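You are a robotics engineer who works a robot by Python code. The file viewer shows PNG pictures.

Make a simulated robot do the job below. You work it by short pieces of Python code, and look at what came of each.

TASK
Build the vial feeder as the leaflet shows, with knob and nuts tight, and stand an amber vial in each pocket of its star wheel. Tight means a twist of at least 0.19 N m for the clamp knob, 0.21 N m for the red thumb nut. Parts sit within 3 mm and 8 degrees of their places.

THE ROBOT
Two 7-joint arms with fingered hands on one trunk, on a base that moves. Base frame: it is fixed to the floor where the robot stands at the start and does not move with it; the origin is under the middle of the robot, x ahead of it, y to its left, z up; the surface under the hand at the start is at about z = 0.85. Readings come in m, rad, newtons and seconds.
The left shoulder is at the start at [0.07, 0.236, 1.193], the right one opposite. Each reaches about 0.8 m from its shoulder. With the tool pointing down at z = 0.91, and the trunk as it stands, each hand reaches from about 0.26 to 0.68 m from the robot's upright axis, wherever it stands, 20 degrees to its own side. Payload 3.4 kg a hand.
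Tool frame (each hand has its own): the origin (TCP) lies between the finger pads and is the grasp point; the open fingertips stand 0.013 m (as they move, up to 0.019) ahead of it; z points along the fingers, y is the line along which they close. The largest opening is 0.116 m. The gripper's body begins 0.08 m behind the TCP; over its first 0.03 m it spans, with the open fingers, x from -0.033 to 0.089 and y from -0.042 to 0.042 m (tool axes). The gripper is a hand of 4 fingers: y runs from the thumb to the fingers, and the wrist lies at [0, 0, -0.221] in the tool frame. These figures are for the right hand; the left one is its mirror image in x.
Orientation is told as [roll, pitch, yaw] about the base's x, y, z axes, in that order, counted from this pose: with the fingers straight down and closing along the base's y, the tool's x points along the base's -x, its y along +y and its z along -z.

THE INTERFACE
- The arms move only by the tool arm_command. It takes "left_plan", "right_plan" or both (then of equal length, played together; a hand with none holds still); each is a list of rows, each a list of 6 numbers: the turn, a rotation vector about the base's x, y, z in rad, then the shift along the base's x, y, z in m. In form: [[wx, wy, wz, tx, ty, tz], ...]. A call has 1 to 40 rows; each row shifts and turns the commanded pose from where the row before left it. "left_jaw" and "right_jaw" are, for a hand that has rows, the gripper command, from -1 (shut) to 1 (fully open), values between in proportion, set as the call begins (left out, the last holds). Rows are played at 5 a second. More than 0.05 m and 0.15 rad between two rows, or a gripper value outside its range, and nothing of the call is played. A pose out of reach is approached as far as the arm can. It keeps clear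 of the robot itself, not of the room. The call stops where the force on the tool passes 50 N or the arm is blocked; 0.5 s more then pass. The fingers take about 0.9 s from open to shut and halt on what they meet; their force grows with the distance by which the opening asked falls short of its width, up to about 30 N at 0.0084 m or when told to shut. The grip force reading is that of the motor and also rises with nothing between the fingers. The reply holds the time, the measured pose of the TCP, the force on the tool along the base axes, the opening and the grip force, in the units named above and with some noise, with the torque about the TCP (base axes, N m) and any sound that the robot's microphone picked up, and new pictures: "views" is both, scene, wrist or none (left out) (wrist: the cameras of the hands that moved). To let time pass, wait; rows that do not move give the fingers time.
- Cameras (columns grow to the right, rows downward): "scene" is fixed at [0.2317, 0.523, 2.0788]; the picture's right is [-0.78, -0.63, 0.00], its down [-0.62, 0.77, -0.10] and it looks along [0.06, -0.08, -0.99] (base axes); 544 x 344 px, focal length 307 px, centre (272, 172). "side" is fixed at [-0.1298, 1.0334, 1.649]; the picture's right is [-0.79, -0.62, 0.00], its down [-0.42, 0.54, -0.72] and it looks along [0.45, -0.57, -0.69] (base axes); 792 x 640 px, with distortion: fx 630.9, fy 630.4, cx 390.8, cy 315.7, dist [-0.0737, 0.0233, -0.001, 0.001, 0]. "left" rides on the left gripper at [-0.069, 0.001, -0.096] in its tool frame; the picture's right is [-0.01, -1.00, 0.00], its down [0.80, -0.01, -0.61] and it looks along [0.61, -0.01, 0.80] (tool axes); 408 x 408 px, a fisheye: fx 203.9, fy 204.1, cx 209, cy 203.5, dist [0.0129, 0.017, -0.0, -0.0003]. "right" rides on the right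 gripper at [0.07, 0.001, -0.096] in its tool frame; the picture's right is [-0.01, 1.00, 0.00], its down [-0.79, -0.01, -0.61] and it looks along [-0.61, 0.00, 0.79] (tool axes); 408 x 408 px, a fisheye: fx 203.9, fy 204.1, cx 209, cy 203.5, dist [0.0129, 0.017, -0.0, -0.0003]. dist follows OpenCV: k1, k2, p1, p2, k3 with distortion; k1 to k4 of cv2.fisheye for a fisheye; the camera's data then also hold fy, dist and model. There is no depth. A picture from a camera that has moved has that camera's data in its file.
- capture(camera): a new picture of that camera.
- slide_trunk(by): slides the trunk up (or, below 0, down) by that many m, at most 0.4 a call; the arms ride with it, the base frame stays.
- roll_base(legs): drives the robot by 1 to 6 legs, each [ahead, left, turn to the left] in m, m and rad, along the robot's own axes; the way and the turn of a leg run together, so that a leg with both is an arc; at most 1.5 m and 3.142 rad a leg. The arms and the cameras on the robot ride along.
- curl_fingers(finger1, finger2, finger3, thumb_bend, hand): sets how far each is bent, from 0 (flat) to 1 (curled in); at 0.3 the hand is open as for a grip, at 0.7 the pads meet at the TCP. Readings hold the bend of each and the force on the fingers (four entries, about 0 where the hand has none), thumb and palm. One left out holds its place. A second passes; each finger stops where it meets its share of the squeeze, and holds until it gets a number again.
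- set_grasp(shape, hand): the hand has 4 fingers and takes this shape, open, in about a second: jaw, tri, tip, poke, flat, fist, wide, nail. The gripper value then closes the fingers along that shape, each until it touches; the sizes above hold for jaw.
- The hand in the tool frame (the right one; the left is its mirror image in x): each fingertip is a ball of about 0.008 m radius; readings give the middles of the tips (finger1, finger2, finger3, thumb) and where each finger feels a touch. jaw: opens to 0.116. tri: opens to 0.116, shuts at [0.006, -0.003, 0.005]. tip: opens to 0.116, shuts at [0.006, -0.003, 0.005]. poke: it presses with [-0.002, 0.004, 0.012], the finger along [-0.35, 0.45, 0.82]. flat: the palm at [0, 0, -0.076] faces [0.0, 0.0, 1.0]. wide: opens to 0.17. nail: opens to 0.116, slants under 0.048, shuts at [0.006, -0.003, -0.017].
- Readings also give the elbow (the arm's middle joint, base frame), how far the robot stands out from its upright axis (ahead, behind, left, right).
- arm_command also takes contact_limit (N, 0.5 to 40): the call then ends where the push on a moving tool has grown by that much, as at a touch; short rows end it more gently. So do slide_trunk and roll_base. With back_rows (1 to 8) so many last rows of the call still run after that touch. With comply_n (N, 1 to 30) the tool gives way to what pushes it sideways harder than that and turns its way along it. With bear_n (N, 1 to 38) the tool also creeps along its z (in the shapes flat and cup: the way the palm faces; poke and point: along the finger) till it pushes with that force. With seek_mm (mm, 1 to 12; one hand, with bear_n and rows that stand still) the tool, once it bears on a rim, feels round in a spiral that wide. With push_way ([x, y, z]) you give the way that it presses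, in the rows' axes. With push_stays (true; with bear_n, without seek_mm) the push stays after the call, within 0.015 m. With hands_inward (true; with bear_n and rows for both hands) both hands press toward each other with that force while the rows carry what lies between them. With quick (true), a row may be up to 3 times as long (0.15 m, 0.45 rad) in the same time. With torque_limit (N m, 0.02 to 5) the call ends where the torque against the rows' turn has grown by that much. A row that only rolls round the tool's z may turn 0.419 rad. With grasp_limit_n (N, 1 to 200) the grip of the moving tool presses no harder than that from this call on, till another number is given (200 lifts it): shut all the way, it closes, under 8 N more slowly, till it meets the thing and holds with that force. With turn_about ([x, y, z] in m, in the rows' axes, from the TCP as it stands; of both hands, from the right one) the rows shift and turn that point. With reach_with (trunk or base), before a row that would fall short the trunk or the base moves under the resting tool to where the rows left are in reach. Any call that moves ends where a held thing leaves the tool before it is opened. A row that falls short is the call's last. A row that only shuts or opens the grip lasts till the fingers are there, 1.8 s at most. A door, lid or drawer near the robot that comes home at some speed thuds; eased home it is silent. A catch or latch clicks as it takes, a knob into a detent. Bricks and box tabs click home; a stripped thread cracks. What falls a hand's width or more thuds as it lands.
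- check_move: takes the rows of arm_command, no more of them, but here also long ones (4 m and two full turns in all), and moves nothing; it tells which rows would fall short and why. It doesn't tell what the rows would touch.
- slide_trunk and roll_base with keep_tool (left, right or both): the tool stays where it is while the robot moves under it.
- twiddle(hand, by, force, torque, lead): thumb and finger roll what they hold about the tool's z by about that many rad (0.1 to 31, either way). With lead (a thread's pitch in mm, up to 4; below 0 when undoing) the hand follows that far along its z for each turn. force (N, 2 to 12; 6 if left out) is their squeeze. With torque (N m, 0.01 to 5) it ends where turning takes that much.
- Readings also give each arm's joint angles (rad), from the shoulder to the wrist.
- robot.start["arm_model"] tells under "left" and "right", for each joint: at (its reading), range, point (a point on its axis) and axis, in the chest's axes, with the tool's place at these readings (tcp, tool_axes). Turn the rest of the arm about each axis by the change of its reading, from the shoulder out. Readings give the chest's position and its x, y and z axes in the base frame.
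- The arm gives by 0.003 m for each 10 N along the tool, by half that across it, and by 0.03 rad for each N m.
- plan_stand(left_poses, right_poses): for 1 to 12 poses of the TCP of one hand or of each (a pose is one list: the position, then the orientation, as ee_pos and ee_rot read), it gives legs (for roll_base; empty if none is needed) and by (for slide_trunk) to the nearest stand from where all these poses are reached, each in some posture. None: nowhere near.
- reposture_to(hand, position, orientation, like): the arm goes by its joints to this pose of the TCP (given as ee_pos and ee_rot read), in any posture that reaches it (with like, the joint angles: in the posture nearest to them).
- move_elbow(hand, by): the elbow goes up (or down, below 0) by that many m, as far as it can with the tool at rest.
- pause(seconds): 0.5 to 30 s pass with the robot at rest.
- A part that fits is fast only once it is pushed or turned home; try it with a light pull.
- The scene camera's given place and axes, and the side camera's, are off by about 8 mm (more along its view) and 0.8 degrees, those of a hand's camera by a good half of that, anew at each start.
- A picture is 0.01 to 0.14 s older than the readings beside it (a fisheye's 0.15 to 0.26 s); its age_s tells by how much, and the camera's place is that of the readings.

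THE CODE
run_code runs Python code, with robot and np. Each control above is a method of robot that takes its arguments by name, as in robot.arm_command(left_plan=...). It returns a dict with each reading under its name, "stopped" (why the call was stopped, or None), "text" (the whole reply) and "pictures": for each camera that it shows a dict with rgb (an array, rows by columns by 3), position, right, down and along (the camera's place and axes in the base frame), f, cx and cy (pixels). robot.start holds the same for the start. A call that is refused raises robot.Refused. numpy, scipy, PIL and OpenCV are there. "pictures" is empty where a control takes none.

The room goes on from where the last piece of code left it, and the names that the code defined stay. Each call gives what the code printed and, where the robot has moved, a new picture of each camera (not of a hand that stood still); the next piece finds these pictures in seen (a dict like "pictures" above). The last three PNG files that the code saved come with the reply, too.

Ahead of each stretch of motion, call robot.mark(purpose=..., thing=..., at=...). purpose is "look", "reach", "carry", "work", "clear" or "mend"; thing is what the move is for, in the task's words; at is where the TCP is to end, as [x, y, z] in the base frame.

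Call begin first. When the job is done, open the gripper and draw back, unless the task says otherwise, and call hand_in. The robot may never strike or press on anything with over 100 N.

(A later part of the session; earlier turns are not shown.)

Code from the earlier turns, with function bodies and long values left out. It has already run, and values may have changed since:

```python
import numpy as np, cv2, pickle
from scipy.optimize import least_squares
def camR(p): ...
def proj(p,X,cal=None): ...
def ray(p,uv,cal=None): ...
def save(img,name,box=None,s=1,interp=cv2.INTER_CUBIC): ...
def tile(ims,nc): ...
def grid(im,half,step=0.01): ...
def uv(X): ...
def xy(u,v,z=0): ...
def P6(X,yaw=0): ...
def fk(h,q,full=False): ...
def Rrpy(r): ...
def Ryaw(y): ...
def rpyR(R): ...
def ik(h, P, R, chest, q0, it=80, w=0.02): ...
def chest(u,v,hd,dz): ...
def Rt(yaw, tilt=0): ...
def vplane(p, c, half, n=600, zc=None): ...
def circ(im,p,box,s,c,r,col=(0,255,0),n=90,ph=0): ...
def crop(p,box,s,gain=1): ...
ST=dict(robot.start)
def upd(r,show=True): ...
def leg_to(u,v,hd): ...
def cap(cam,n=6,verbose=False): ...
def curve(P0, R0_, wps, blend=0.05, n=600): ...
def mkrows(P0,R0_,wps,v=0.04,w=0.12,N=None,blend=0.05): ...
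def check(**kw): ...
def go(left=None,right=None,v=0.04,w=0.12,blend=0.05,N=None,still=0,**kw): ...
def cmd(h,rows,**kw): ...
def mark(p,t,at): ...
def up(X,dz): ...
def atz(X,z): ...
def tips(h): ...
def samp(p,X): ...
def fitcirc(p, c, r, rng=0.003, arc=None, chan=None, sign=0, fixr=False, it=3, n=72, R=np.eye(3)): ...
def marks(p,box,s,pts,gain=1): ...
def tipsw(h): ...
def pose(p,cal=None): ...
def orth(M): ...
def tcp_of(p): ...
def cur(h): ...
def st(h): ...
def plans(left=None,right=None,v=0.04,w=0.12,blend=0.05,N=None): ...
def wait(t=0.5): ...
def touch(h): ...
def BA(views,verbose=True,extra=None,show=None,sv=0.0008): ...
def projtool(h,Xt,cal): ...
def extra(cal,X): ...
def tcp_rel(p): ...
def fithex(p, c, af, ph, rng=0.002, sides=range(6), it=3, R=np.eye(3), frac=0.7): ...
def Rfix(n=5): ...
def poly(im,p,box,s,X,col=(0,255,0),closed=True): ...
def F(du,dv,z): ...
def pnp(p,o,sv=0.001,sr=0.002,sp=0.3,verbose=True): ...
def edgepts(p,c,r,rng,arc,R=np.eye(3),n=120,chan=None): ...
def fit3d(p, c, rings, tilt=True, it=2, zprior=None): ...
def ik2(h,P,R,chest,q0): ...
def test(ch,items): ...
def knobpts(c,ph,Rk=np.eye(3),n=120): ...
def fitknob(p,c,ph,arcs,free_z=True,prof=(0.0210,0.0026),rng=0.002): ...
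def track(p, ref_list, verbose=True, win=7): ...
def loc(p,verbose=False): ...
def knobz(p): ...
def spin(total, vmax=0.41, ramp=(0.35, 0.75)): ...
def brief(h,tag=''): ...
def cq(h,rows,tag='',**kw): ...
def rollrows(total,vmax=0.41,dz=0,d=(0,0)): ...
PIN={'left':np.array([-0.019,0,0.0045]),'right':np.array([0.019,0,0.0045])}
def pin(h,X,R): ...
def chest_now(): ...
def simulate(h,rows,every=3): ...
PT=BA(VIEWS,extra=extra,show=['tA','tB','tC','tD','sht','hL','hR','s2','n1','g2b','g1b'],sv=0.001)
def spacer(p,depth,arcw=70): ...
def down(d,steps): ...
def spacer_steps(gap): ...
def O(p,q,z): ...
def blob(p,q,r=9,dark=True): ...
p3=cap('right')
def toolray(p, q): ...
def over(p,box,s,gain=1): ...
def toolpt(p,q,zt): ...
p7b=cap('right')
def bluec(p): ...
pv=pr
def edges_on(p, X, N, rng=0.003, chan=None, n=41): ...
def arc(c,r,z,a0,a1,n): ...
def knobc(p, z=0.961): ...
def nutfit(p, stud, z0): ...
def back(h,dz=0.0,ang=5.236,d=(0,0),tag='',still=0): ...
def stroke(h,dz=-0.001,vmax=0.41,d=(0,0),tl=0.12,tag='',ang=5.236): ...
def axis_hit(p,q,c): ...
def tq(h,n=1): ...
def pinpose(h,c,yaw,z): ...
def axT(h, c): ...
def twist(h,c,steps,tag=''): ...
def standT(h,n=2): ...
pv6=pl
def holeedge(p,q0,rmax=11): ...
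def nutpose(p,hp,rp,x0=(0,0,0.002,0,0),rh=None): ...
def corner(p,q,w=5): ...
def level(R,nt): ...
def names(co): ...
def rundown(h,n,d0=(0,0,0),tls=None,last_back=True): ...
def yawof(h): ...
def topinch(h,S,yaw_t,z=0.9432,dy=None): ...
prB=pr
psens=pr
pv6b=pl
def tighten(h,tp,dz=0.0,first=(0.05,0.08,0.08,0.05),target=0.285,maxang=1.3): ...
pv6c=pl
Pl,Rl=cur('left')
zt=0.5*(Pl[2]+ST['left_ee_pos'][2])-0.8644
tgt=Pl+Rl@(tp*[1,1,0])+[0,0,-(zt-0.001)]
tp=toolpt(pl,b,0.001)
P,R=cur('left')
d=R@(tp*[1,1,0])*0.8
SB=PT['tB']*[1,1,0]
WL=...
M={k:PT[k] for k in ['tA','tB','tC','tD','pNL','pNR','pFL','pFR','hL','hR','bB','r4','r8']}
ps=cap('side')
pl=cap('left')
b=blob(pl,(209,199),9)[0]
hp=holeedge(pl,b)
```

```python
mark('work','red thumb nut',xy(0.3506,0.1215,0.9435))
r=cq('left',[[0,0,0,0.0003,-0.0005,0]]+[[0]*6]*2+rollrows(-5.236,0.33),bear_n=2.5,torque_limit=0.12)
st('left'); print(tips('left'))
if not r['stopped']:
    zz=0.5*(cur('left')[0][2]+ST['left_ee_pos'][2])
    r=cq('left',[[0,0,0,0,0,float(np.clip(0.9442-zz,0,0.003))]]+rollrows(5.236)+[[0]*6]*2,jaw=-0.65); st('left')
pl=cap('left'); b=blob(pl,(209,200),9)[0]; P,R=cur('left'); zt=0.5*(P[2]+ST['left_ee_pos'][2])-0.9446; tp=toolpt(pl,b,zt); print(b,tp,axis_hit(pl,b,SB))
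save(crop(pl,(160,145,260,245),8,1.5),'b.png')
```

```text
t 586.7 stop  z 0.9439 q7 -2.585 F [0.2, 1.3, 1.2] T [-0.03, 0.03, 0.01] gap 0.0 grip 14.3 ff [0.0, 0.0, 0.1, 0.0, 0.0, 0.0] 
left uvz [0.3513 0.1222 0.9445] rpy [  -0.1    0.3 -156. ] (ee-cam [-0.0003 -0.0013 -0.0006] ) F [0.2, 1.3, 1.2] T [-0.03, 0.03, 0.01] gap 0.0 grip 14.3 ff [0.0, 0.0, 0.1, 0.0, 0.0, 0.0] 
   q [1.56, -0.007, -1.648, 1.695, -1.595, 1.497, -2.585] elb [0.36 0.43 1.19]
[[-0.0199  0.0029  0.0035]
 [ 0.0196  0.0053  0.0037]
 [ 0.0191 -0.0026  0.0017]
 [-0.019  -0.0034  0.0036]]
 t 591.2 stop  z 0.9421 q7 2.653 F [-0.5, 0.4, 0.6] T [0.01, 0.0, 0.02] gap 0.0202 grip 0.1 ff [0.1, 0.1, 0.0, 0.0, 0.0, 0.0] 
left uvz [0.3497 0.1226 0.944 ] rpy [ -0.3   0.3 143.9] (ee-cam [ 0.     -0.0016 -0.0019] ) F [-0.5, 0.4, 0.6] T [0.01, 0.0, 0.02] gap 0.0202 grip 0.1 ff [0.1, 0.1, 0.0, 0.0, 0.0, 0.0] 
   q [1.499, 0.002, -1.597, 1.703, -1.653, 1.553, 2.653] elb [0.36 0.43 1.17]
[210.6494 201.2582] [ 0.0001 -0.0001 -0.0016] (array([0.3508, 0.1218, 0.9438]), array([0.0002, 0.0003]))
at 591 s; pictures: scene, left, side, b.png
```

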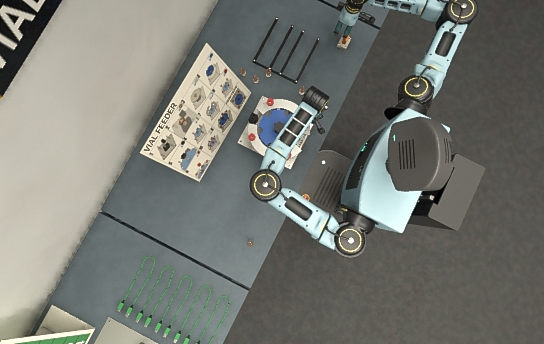

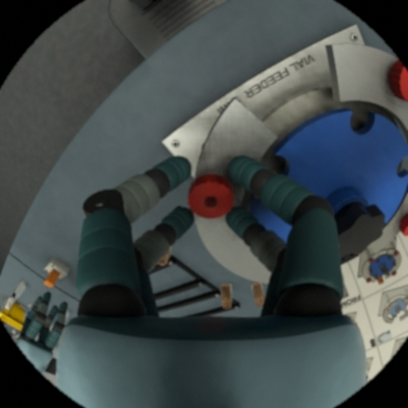

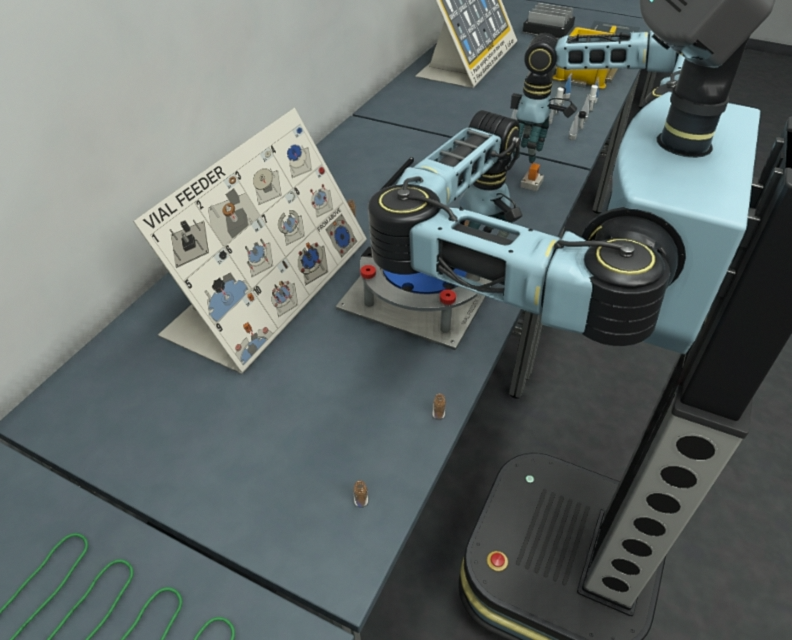

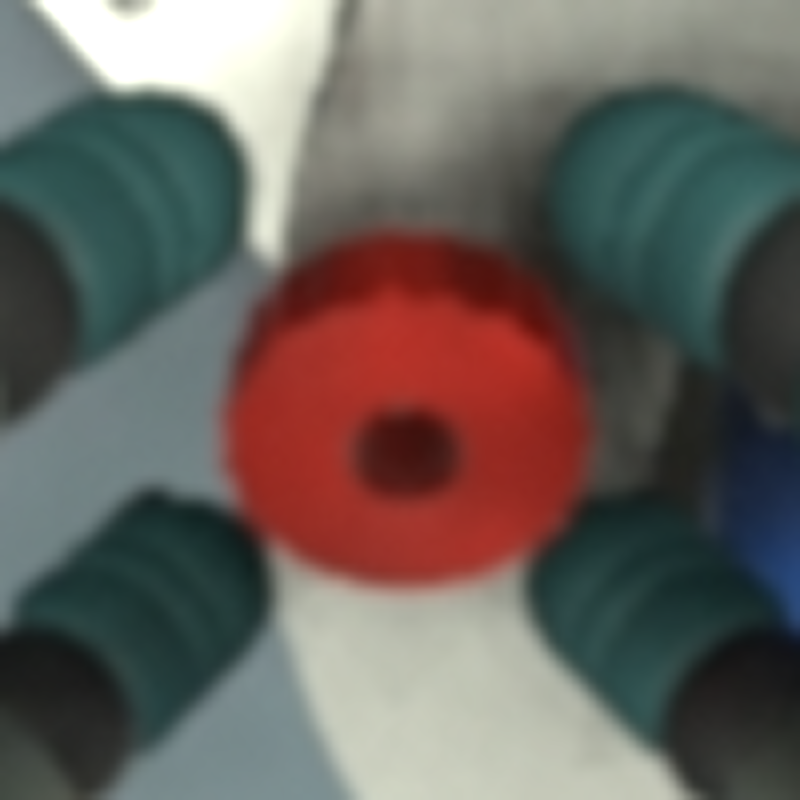

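```python
res=rundown('left',5,xy(0.0003,0.0,0.0005),tls=[0.1,0.1,0.09,0.07,0.07],last_back=False); print(res)
st('left'); print(tips('left'))
pl=cap('left'); save(crop(pl,(160,145,260,245),8,1.5),'b.png')
```

```text
fwd0 t 595.7 stop  z 0.9416 q7 -2.588 F [-1.1, -0.7, 0.4] T [0.0, -0.06, 0.01] gap 0.0 grip 8.5 ff [0.1, 10.0, 11.5, 0.1, 0.0, 0.0] 
0 back t 600.0 stop  z 0.9443 q7 2.653 F [0.0, -0.3, -0.4] T [0.01, 0.0, -0.05] gap 0.0198 grip 0.1 ff [0.0, 0.0, 0.0, 0.1, 0.0, 0.0] 
fwd1 t 604.4 stop  z 0.942 q7 -2.588 F [-1.5, -2.2, 0.4] T [-0.05, -0.01, 0.01] gap 0.0 grip 11.6 ff [0.0, 0.0, 0.0, 0.0, 0.1, 0.0] 
1 back t 608.8 stop  z 0.9421 q7 2.655 F [-0.5, 0.8, -0.2] T [0.0, 0.01, 0.0] gap 0.021 grip 0.0 ff [0.0, 0.0, 0.0, 0.1, 0.0, 0.0] 
fwd2 t 613.2 stop  z 0.942 q7 -2.587 F [1.8, -0.6, 0.0] T [-0.02, 0.05, 0.01] gap 0.0 grip 11.8 ff [0.0, 0.0, 0.1, 0.1, 0.0, 0.0] 
2 back t 617.5 stop  z 0.9438 q7 2.651 F [-0.2, -0.4, -0.6] T [-0.01, -0.02, 0.03] gap 0.0201 grip 0.0 ff [0.0, 0.0, 0.1, 0.0, 0.1, 0.0] 
fwd3 t 622.2 stop stopped in row 16 (left hand): the torque grew by the amount asked; th z 0.9445 q7 -2.553 F [-1.1, -0.1, -0.1] T [-0.02, 0.03, 0.04] gap 0.0002 grip 10.0 ff [0.0, 0.1, 0.0, 0.0, 0.1, 0.0] 
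   {'stopped in row 16 (left hand)': 'the torque grew by the amount asked; the commanded pose is now the measured one'}
torque
left uvz [0.3506 0.122  0.9433] rpy [  -0.1    0.4 -154.1] (ee-cam [ 0.0008 -0.002   0.0012] ) F [-1.1, -0.1, -0.1] T [-0.02, 0.03, 0.04] gap 0.0002 grip 10.0 ff [0.0, 0.1, 0.0, 0.0, 0.1, 0.0] 
   q [1.567, -0.007, -1.648, 1.693, -1.59, 1.497, -2.553] elb [0.36 0.42 1.19]
[[-0.0189  0.0057  0.0059]
 [ 0.0194  0.0041  0.0054]
 [ 0.0193 -0.0063  0.0045]
 [-0.0193 -0.0053  0.0042]]
at 622 s; pictures: scene, left, side, b.png
```

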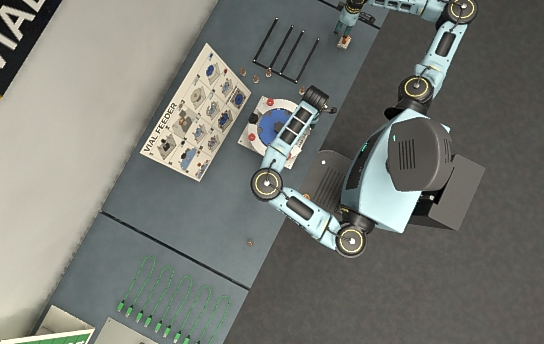

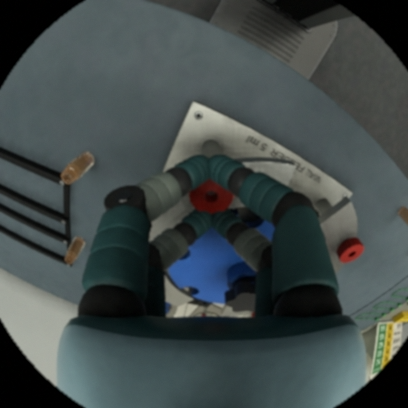

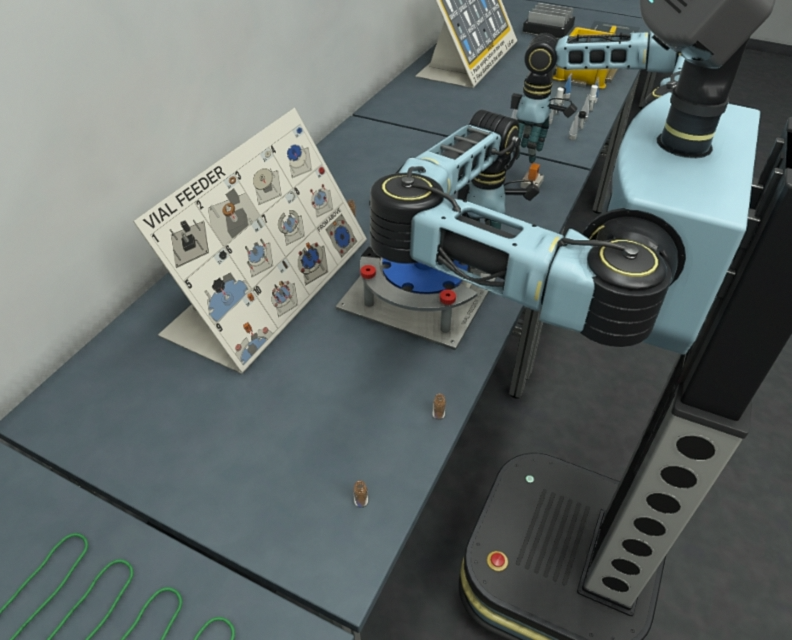

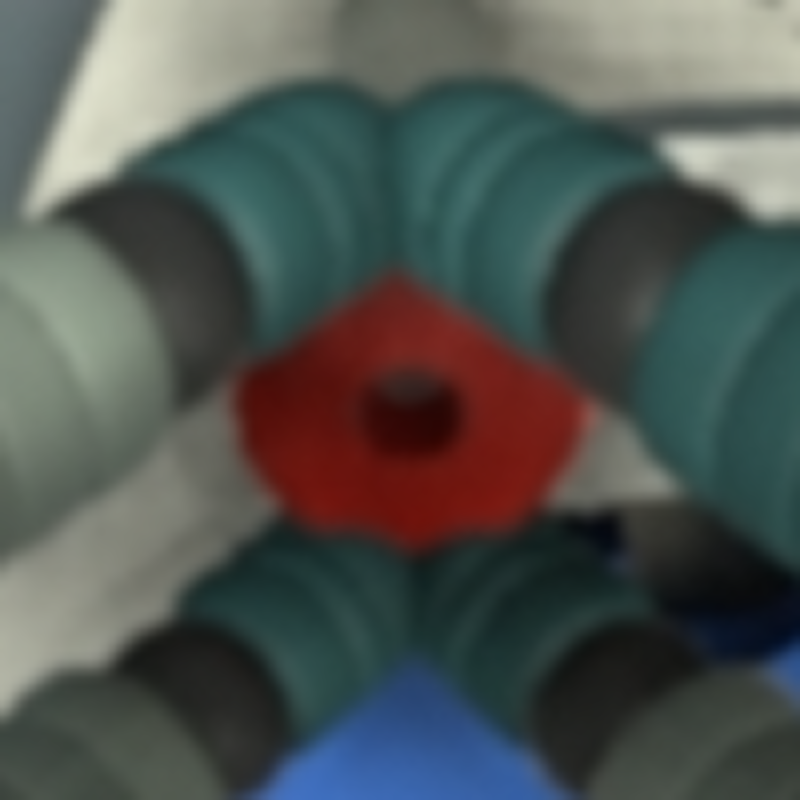

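```python
mark('work','red thumb nut',pinpose('left',SB,108,0.9425)[0])
pl,tp=topinch('left',SB,108,z=0.9438)
save(crop(pl,(140,120,280,240),7,1.4),'a.png')
```

```text
t 626.9 stop  z 0.9436 q7 1.99 F [-0.6, -0.7, -0.2] T [-0.02, 0.01, 0.05] gap 0.0396 grip 0.1 ff [0.1, 0.0, 0.0, 0.1, 0.0, 0.0] 
left uvz [0.3555 0.1039 0.9439] rpy [  0.1  -0.2 107.7] (ee-cam [-0.0007 -0.0013 -0.0003] ) F [-0.6, -0.7, -0.2] T [-0.02, 0.01, 0.05] gap 0.0396 grip 0.1 ff [0.1, 0.0, 0.0, 0.1, 0.0, 0.0] 
   q [1.541, -0.068, -1.625, 1.604, -1.6, 1.52, 1.99] elb [0.36 0.41 1.18]
[210.9946 172.3518] [-0.0166 -0.0002  0.0034] (array([0.3501, 0.1214, 0.9436]), array([-0.0005, -0.0002]))
at 627 s; pictures: scene, left, side, a.png
```

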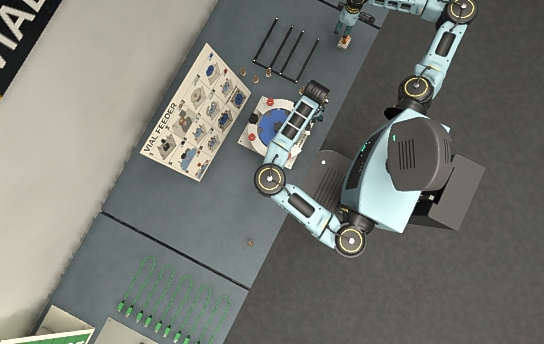

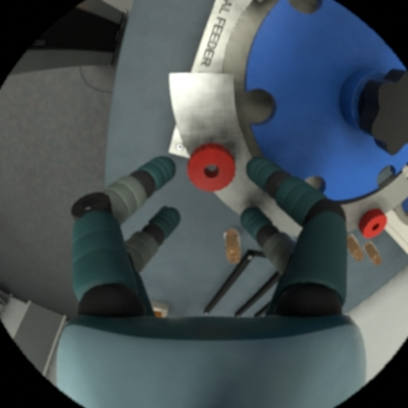

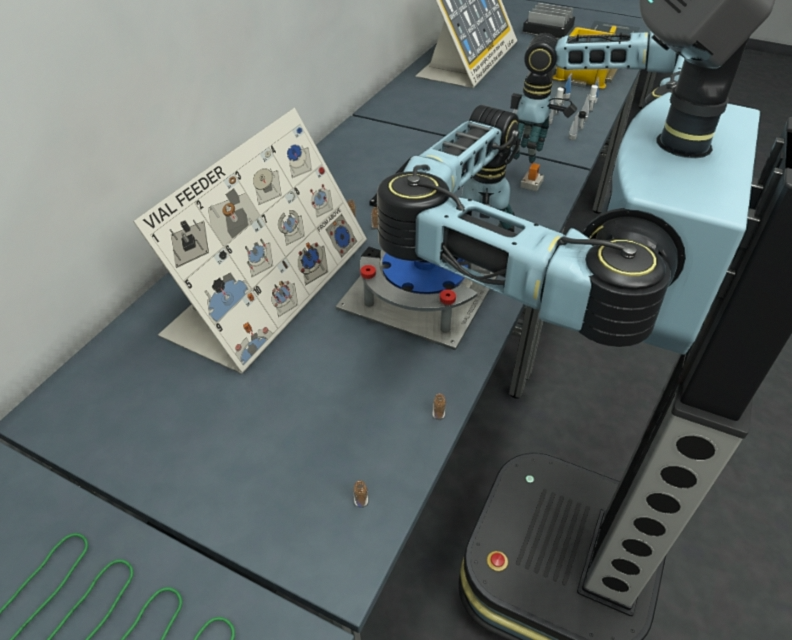

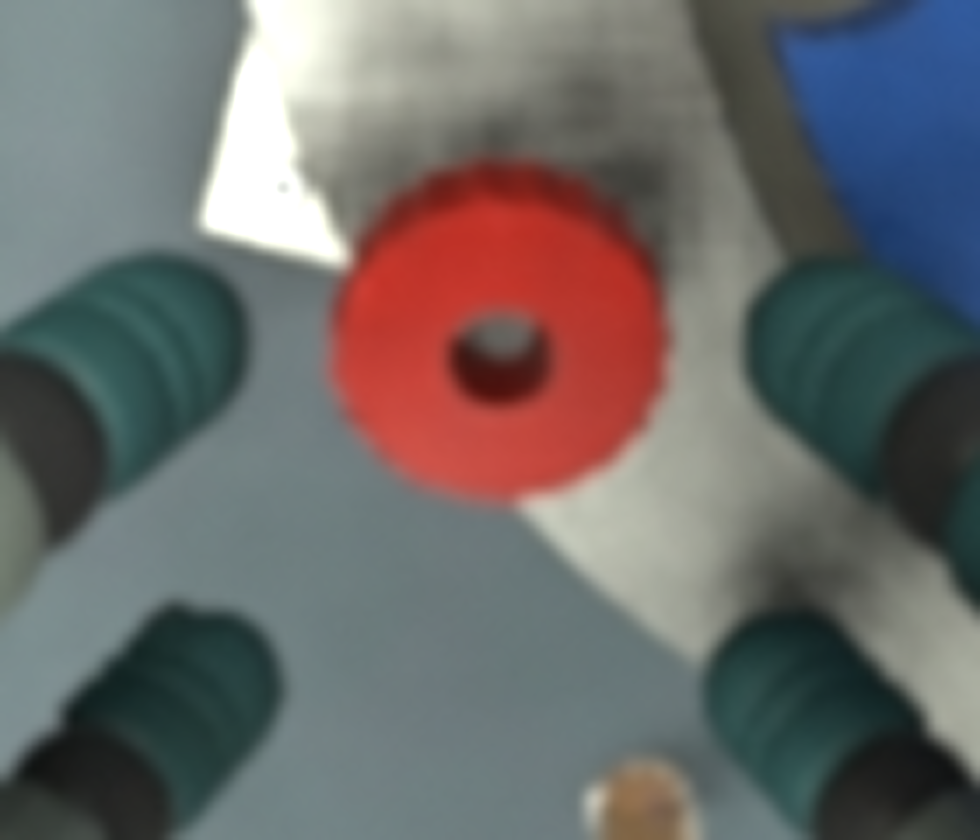

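```python
tp=toolpt(pl,(210.9,170.5),0.0027); print(tp)
h='left'; P,R=cur(h); d=R@((tp-PIN[h])*[1,1,0]); plB=pl
cq(h,[[0,0,0,float(d[0]),float(d[1]),-0.0017],[0]*6],jaw=-0.8,grasp_limit_n=20); print(ST[h+'_touch'])
steps=[0.05,0.08,0.08,0.05]; tot=0; hist=[]
while tot<2.0:
    r=twist(h,None,steps); tot+=sum(steps)
    P,R=cur(h); t_=axT(h,np.array(ST[h+'_ee_pos'])+R@(PIN[h]*[1,1,0])); hist.append((round(float(tot),2),float(t_)))
    if t_>0.27 or r['stopped'] or abs(ST['left_mean force'][2])>4: break
    need=np.clip((0.30-t_)/0.7,0.08,0.4); n=int(np.ceil(need/0.08)); steps=[need/n]*n
print(hist)
pl=cap('left'); save(np.hstack([crop(plB,(140,120,280,240),6,1.4),crop(pl,(140,120,280,240),6,1.4)]),'a.png')
```

```text
[-0.0181 -0.0001  0.0027]
 t 627.9 stop  z 0.9421 q7 1.986 F [0.2, 0.9, 0.6] T [-0.03, 0.01, 0.05] gap 0.0217 grip 20.1 ff [19.6, 0.0, 0.0, 0.0, 20.3, 0.1] 
[[-0.0189, 0.0134, 0.004], None, None, [-0.018, -0.0141, 0.0036]]
 t 629.3 stop  z 0.9419 q7 1.749 F [1.2, 1.0, 1.1] T [0.02, 0.04, 0.13] gap 0.0204 grip 20.4 ff [20.2, 0.0, 0.0, 0.0, 21.7, 0.0] 
   axis torque 0.159 mean F [1.35, 0.68, 1.53] tips [[-0.0192, 0.0181, 0.0042], [-0.0188, -0.0197, 0.0042]]
 t 630.9 stop  z 0.9404 q7 1.56 F [1.1, 0.8, 2.2] T [0.04, 0.03, 0.2] gap 0.0204 grip 19.8 ff [21.3, 0.0, 0.1, 0.1, 22.8, 0.1] 
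   axis torque 0.227 mean F [1.3, 0.55, 1.9] tips [[-0.0192, 0.0181, 0.0042], [-0.0188, -0.0197, 0.0042]]
 t 632.4 stop  z 0.9406 q7 1.461 F [1.8, 0.9, 1.8] T [0.03, -0.02, 0.2] gap 0.0204 grip 19.7 ff [21.9, 0.0, 0.0, 0.0, 23.1, 0.1] 
   axis torque 0.234 mean F [1.76, 0.82, 1.66] tips [[-0.0192, 0.0181, 0.0042], [-0.0188, -0.0197, 0.0042]]
 t 633.8 stop  z 0.9395 q7 1.367 F [0.7, -4.1, 1.7] T [0.0, 0.0, 0.11] gap 0.0205 grip 20.1 ff [21.0, 0.0, 0.0, 0.0, 20.1, 0.0] 
   axis torque 0.118 mean F [0.22, -4.35, 1.17] tips [[-0.0192, 0.0181, 0.0042], [-0.0189, -0.0181, 0.0038]]
 t 635.7 stop  z 0.9416 q7 1.133 F [-1.8, -1.7, 0.0] T [-0.03, 0.01, 0.19] gap 0.0199 grip 20.1 ff [20.7, 0.0, 0.0, 0.0, 20.2, 0.0] 
   axis torque 0.175 mean F [-1.22, -2.75, 0.32] tips [[-0.0192, 0.0181, 0.0042], [-0.0174, -0.0185, 0.0037]]
 t 637.1 stop  z 0.9421 q7 0.984 F [-2.2, -3.0, 0.5] T [0.0, 0.0, 0.3] gap 0.0199 grip 19.7 ff [23.1, 0.0, 0.0, 0.1, 22.0, 0.0] 
   axis torque 0.273 mean F [-2.33, -1.9, -0.06] tips [[-0.0192, 0.0181, 0.0042], [-0.019, -0.0194, 0.0036]]
[(0.26, 0.158), (0.46, 0.225), (0.57, 0.233), (0.67, 0.126), (0.91, 0.189), (1.07, 0.281)]
at 637 s; pictures: scene, left, side, a.png
```

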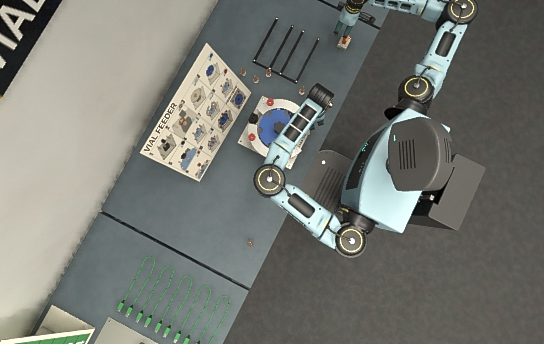

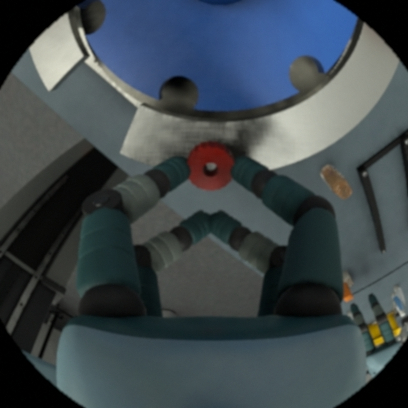

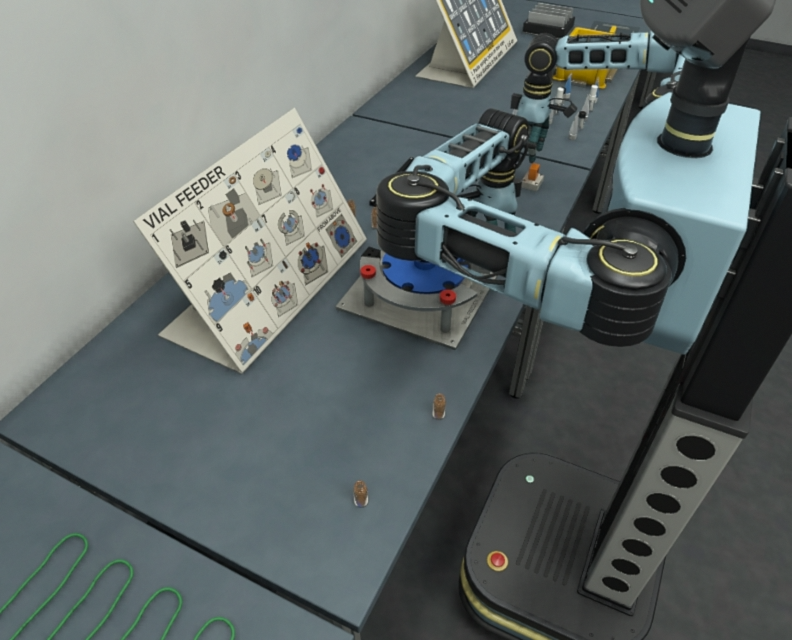

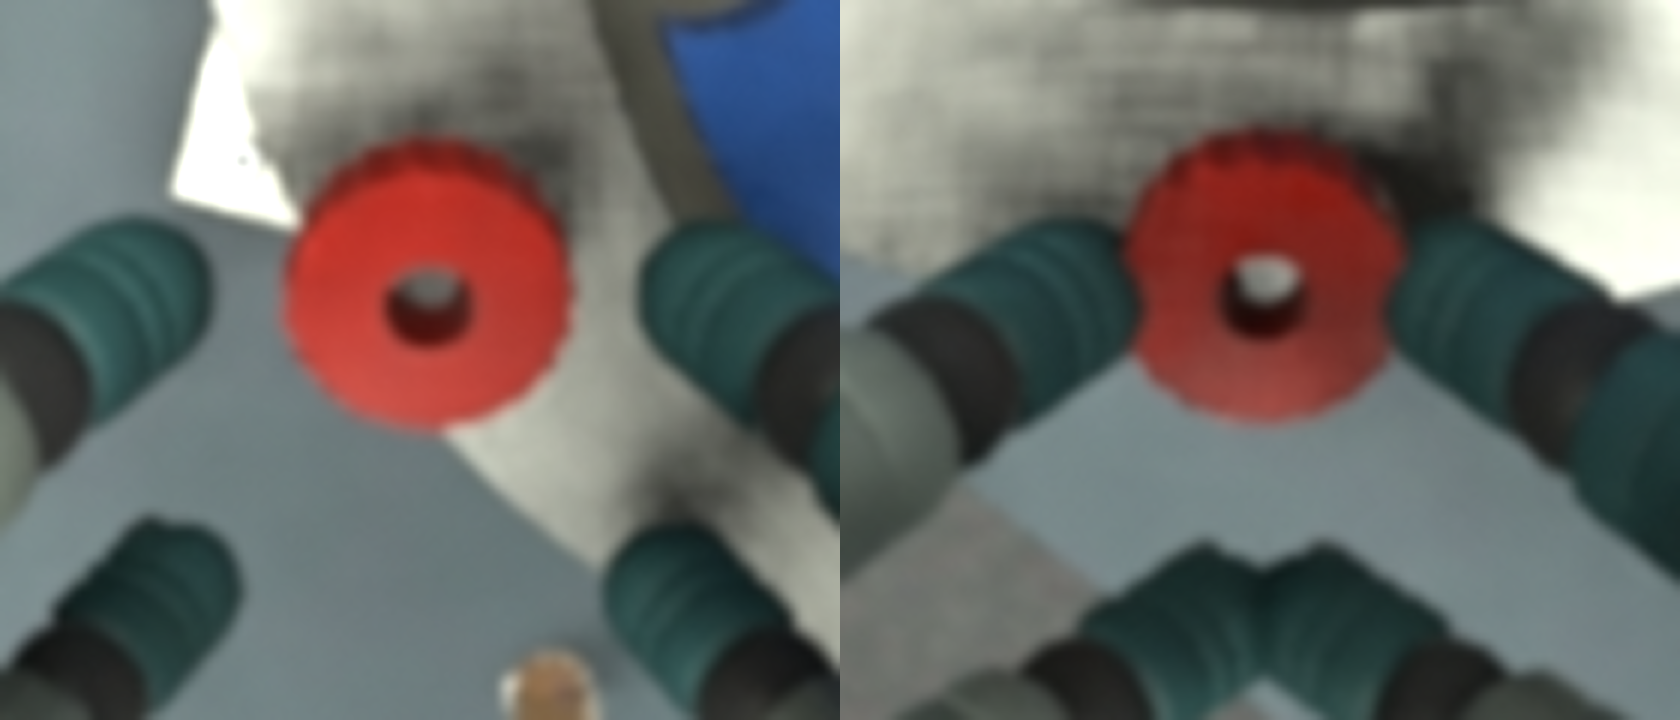

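```python
ts=standT('left',3); print(ts,ST['left_mean force'],[l for l in ST['text'].split('\n') if 'sound' in l or 'heard' in l])
```

```text
[np.float64(0.296), np.float64(0.302), np.float64(0.261)] [-2.41, -2.03, -0.24] []
at 639 s; pictures: scene, side
```

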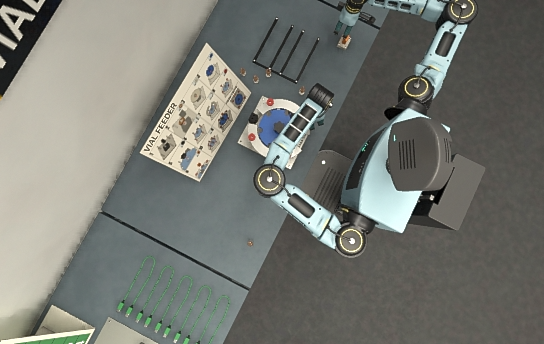

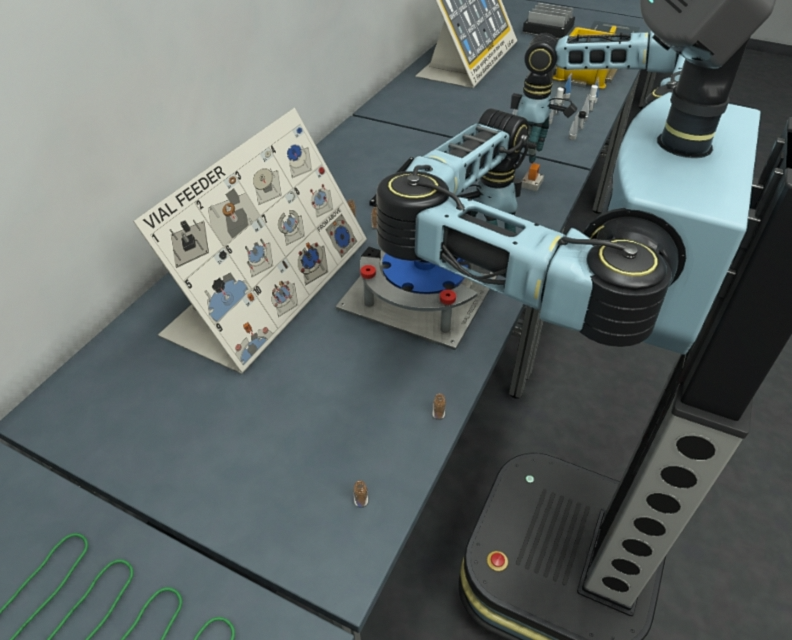

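```python
def vcrop(p,X,half=None,s=9,gain=1.2):
    q=proj(p,X)[0]; dist=np.linalg.norm(X-p['position']); r_=half or int(0.035*204/dist)
    x0,y0=max(0,int(q[0])-r_),max(0,int(q[1])-r_); x0=min(x0,p['rgb'].shape[1]-2*r_); y0=min(y0,p['rgb'].shape[0]-2*r_)
    return (x0,y0,x0+2*r_,y0+2*r_)
def vover(p,c,s=10,rb=0.009,zt=0.895,rn=0.007,zs=0.884,zb=0.8516,gain=1.25,size=480):
    box=vcrop(p,c*[1,1,0]+[0,0,(zt+zb)/2]); s=max(1,size//(box[2]-box[0])); im=crop(p,box,s,gain)
    c=c*[1,1,0]; circ(im,p,box,s,c+[0,0,zt],rn,(0,255,0)); circ(im,p,box,s,c+[0,0,zb],rb,(0,255,255)); circ(im,p,box,s,c+[0,0,zs],rb,(255,0,255))
    out=np.zeros((size,size,3),np.uint8); out[:im.shape[0],:im.shape[1]]=im[:size,:size]; cv2.putText(out,str(box[:2])+' x%d'%s,(2,12),0,0.45,(255,255,255),1); return out
VI={1:xy(0.4193,-0.0005),2:xy(0.574,0.001),3:xy(0.608,0.046),4:xy(0.670,0.040),5:xy(0.289,0.452),6:xy(0.326,0.642)}
save(np.vstack([np.hstack([vover(pv,VI[1]),vover(p7b,VI[1]),vover(pv,VI[2])]),np.hstack([vover(pv,VI[3]),vover(pv6b,VI[6]),vover(pv6c,VI[6])])]),'a.png')
```

```text
at 639 s; pictures: a.png
```

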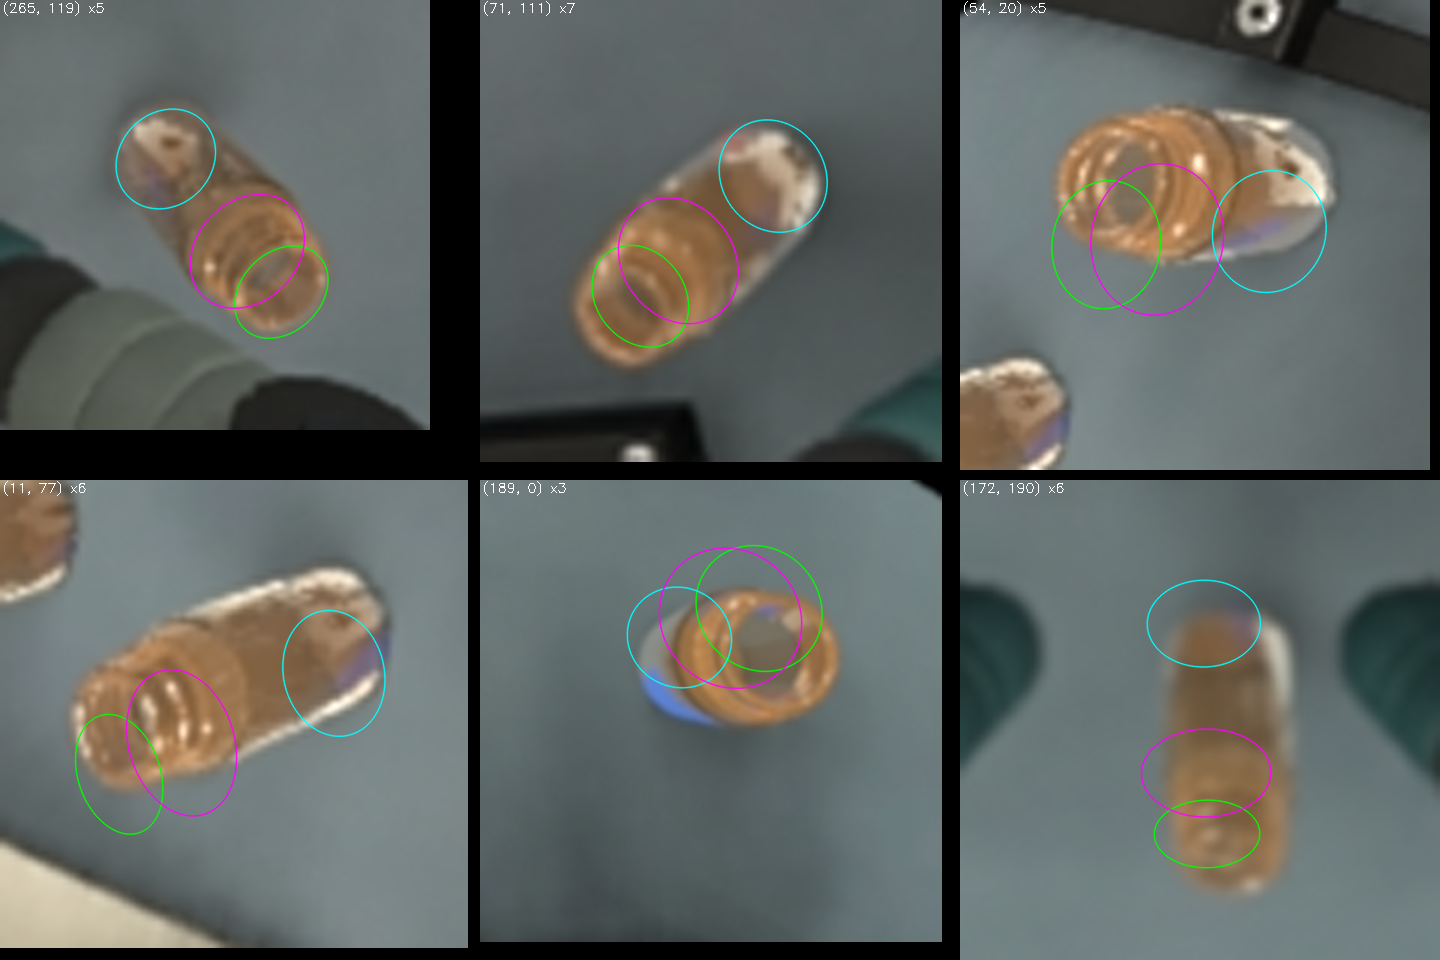

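```python
def tri2(obs):
    A=np.zeros((3,3));B=np.zeros(3); L=[]
    for p,q in obs:
        o,dv=ray(p,np.array(q,float)); dv=np.ravel(dv); dv=dv/np.linalg.norm(dv); Mx=np.eye(3)-np.outer(dv,dv); A+=Mx; B+=Mx@o; L.append((o,Mx))
    X=np.linalg.solve(A,B); return X,[round(float(np.linalg.norm(Mx@(X-o))),4) for o,Mx in L]
for nm,ob in dict(v1=[(pv,(320.7,176.5)),(p7b,(90.9,155.5))],v6=[(pv6b,(287.2,58.5)),(pv6c,(216.2,253.2))]).items():
    X,e=tri2(ob); print(nm,uv(X).round(4),e)
print('v2',O(pv,(83.9,55.5),0.897),O(pv,(117.1,56.5),0.8516)); print('v3',O(pv,(29.3,118.2),0.897),O(pv,(66.3,101.8),0.8516))
print('v1',O(pv,(320.7,176.5),0.897),O(p7b,(90.9,155.5),0.897))
VI={1:xy(0.4200,-0.0005),2:xy(0.5745,-0.0075),3:xy(0.611,0.0385),4:xy(0.672,0.034),5:xy(0.289,0.452),6:xy(0.3285,0.6385)}
kw=dict(zt=0.897,zs=0.885)
save(np.vstack([np.hstack([vover(pv,VI[2],**kw),vover(pv,VI[3],**kw),vover(pv6b,VI[6],**kw)]),np.hstack([vover(prB,VI[4],**kw),vover(pv6,VI[5],**kw),vover(p7b,VI[4],**kw)])]),'a.png')
```

```text
v1 [ 0.4208 -0.002   0.8965] [0.0011, 0.0011]
v6 [0.3282 0.637  0.895 ] [0.0003, 0.0003]
v2 [ 0.5744 -0.0064  0.897 ] [ 0.5754 -0.0062  0.8516]
v3 [0.6077 0.0395 0.897 ] [0.6094 0.0397 0.8516]
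v1 [ 0.4221 -0.0013  0.897 ] [ 0.4202 -0.0028  0.897 ]
at 639 s; pictures: a.png
```

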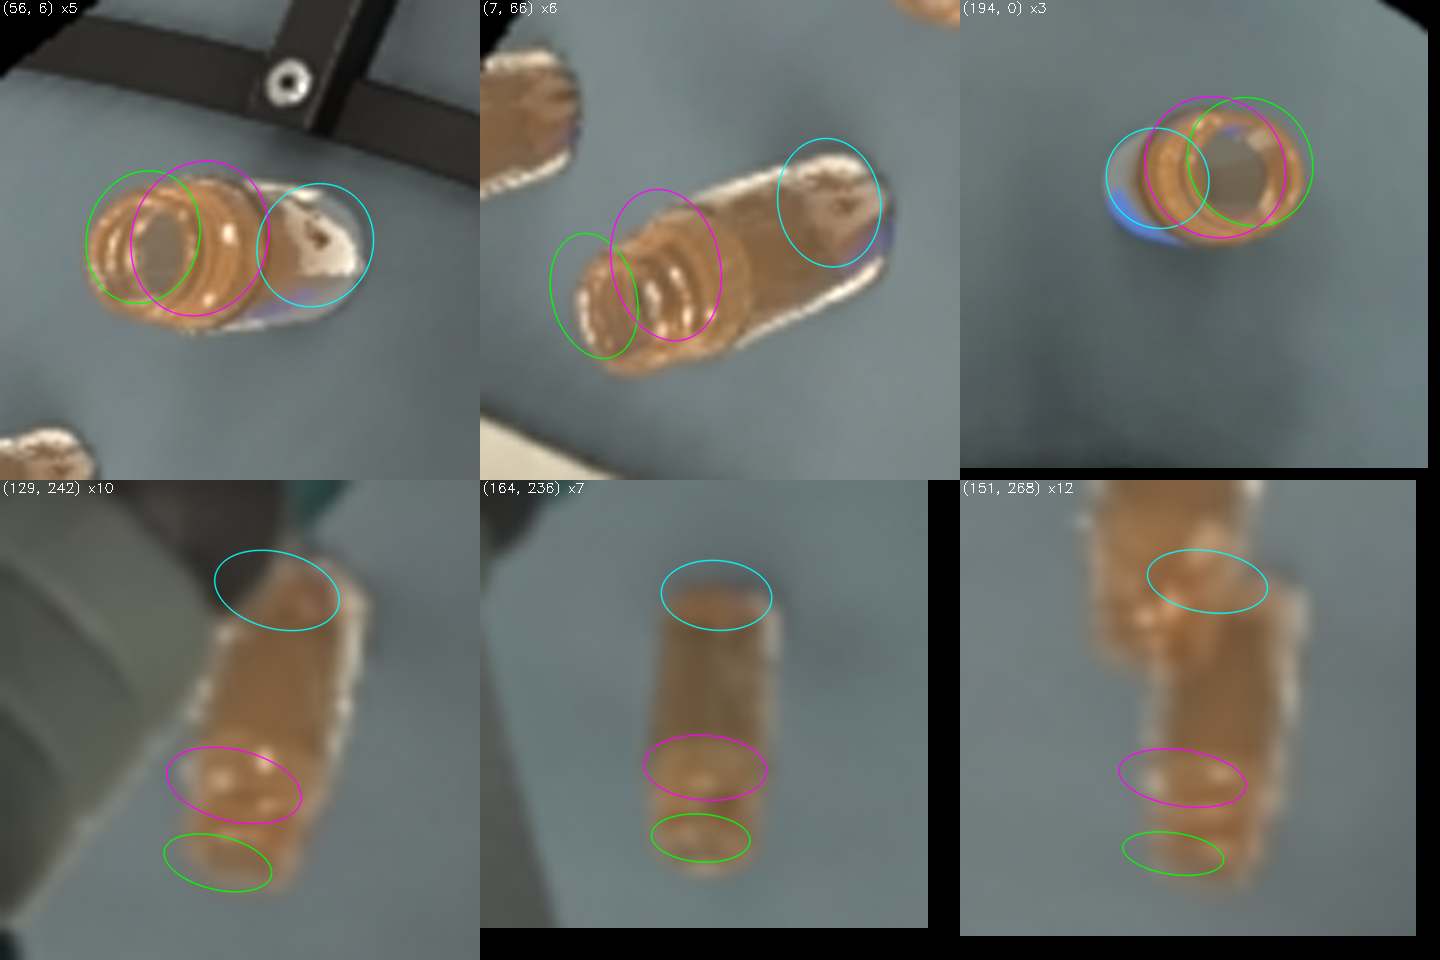

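```python
VI={1:xy(0.4208,-0.002),2:xy(0.5745,-0.006),3:xy(0.6085,0.0398),4:xy(0.672,0.038),5:xy(0.2895,0.450),6:xy(0.3282,0.637)}
print(uv(p3['position']),uv(psens['position']))
save(np.hstack([crop(p3,(180,285,235,345),14,1.2),crop(psens,(190,105,245,165),14,1.1)]),'a.png')
```

```text
[ 0.3593 -0.0107  0.9833] [ 0.3099 -0.2768  1.0278]
at 639 s; pictures: a.png
```

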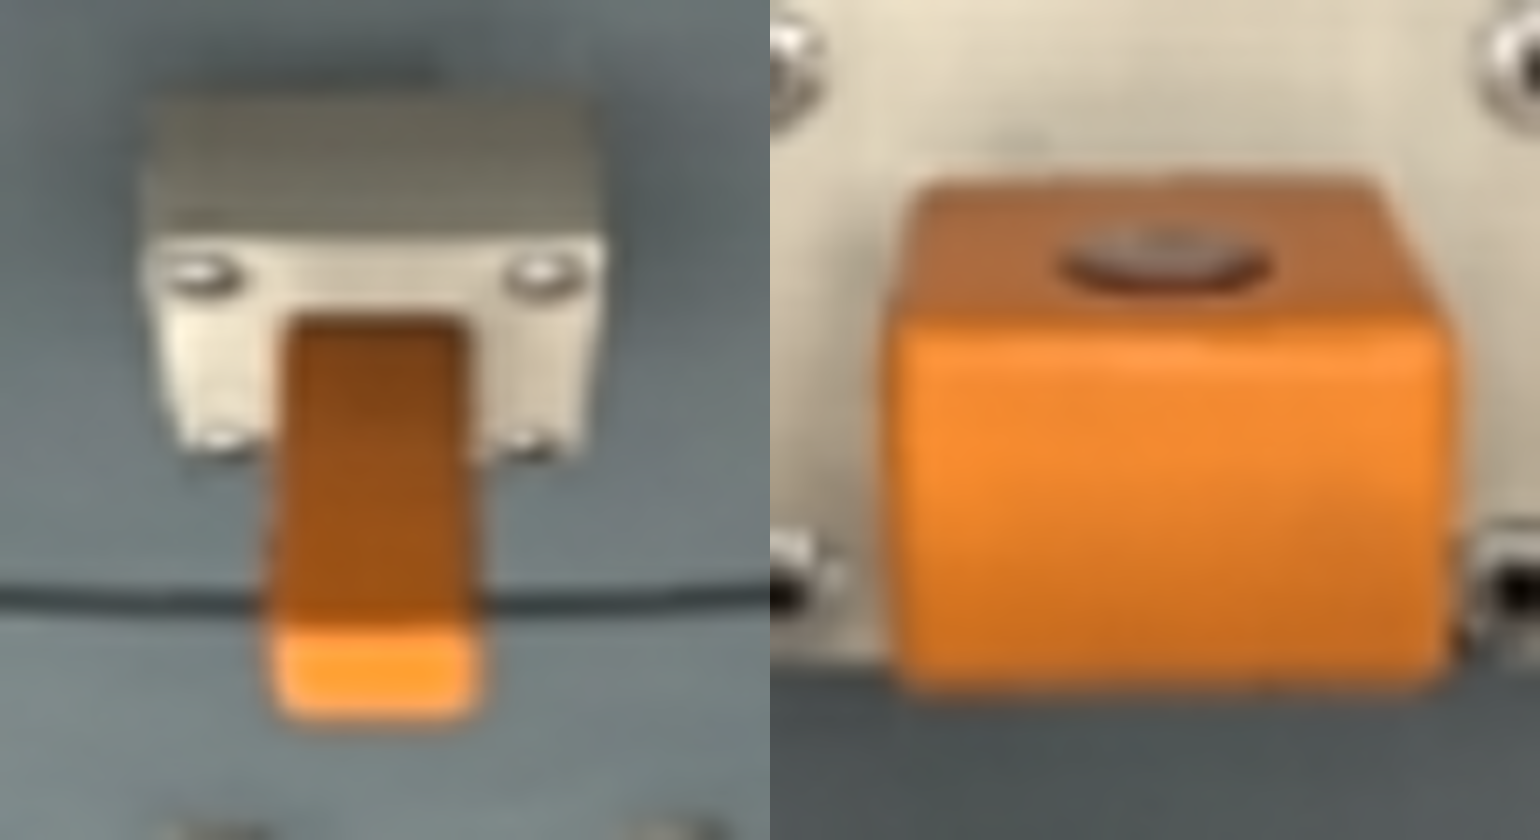

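```python
f3=lambda x,y:(180+x/14-0.5,285+y/14-0.5); fs=lambda x,y:(190+(x-770)/14-0.5,105+y/14-0.5)
ob=[(p3,f3(270,630),(-1,1,1)),(p3,f3(485,630),(1,1,1)),(p3,f3(275,724),(-1,-1,1)),(p3,f3(480,724),(1,-1,1)),(p3,f3(285,315),(-1,1,0)),(p3,f3(470,315),(1,1,0)),
    (psens,fs(885,318),(-1,-1,1)),(psens,fs(1457,315),(-1,1,1)),(psens,fs(890,697),(1,-1,1)),(psens,fs(1455,697),(1,1,1)),(psens,fs(912,183),(-1,-1,0)),(psens,fs(1382,175),(-1,1,0))]
def boxpt(x,s_):
    cu,cv,a_,b_,zb,zt,ps_=x[:7]; du,dv=s_[0]*a_/2,s_[1]*b_/2
    return xy(cu+du*np.cos(ps_)-dv*np.sin(ps_),cv+du*np.sin(ps_)+dv*np.cos(ps_),zt if s_[2] else zb)
sol=least_squares(lambda x:np.concatenate([proj(p,boxpt(x,s_))[0]-np.array(q)+(x[7:9] if p is p3 else 0) for p,q,s_ in ob]+[x[7:9]*1.0]),[0.35,-0.275,0.018,0.026,0.866,0.896,0,0,0],x_scale=[.001]*6+[.01,1,1])
print(sol.x.round(4),sol.fun.round(1)); SEN=sol.x
print('tcp',uv(tcp_of(psens)[0]),np.degrees(rpyR(tcp_of(psens)[1]))-[0,0,11.8]); st('right')
# finger geometry in the plane of the near pair
for nm,q in dict(tipL=(154.5,171),dipL=(131,186),knL=(72,218),tipR=(263,170),dipR=(285,184),knR=(342,213)).items():
    pp_=dict(psens); Pq,Rq=tcp_of(pp_); o,dv=ray(pp_,np.array(q,float)); o=Rq.T@(o-Pq); dv=Rq.T@np.ravel(dv); print(nm,(o+dv*(0.019-o[0])/dv[0]).round(4))
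```

```text
[ 0.3553 -0.2724  0.0178  0.0252  0.8685  0.8991 -0.0011  0.2993  0.3801] [-0.   0.4 -0.3  0.4  0.5 -0.8 -0.3 -0.8 -0.5  0.2  0.4  0.2 -0.5  0.6  0.4  0.5  0.4  0.2 -0.7 -0.1 -0.  -0.8  0.5 -0.4  0.3  0.4]
tcp [ 0.379  -0.2791  0.9316] [-0.2783  0.3725 -0.6641]
right uvz [ 0.3775 -0.2808  0.932 ] rpy [-0.2  0.5 -0.6] (ee-cam [-0.001   0.0002 -0.0005] ) F [-0.7, 0.2, -0.1] T [0.0, 0.04, -0.04] gap 0.0393 grip 0.0 ff [0.0, 0.1, 0.0, 0.1, 0.1, 0.0] 
   q [1.154, 1.709, -1.309, 1.841, 1.58, -1.415, -1.424] elb [ 0.08 -0.29  1.2 ]
tipL [ 0.019  -0.0271  0.0028]
dipL [ 0.019  -0.0355 -0.0112]
knL [ 0.019  -0.0559 -0.0343]
tipR [0.019  0.0287 0.0031]
dipR [ 0.019   0.0365 -0.0104]
knR [ 0.019   0.0564 -0.0322]
at 639 s; pictures: none, as the robot has not moved
```

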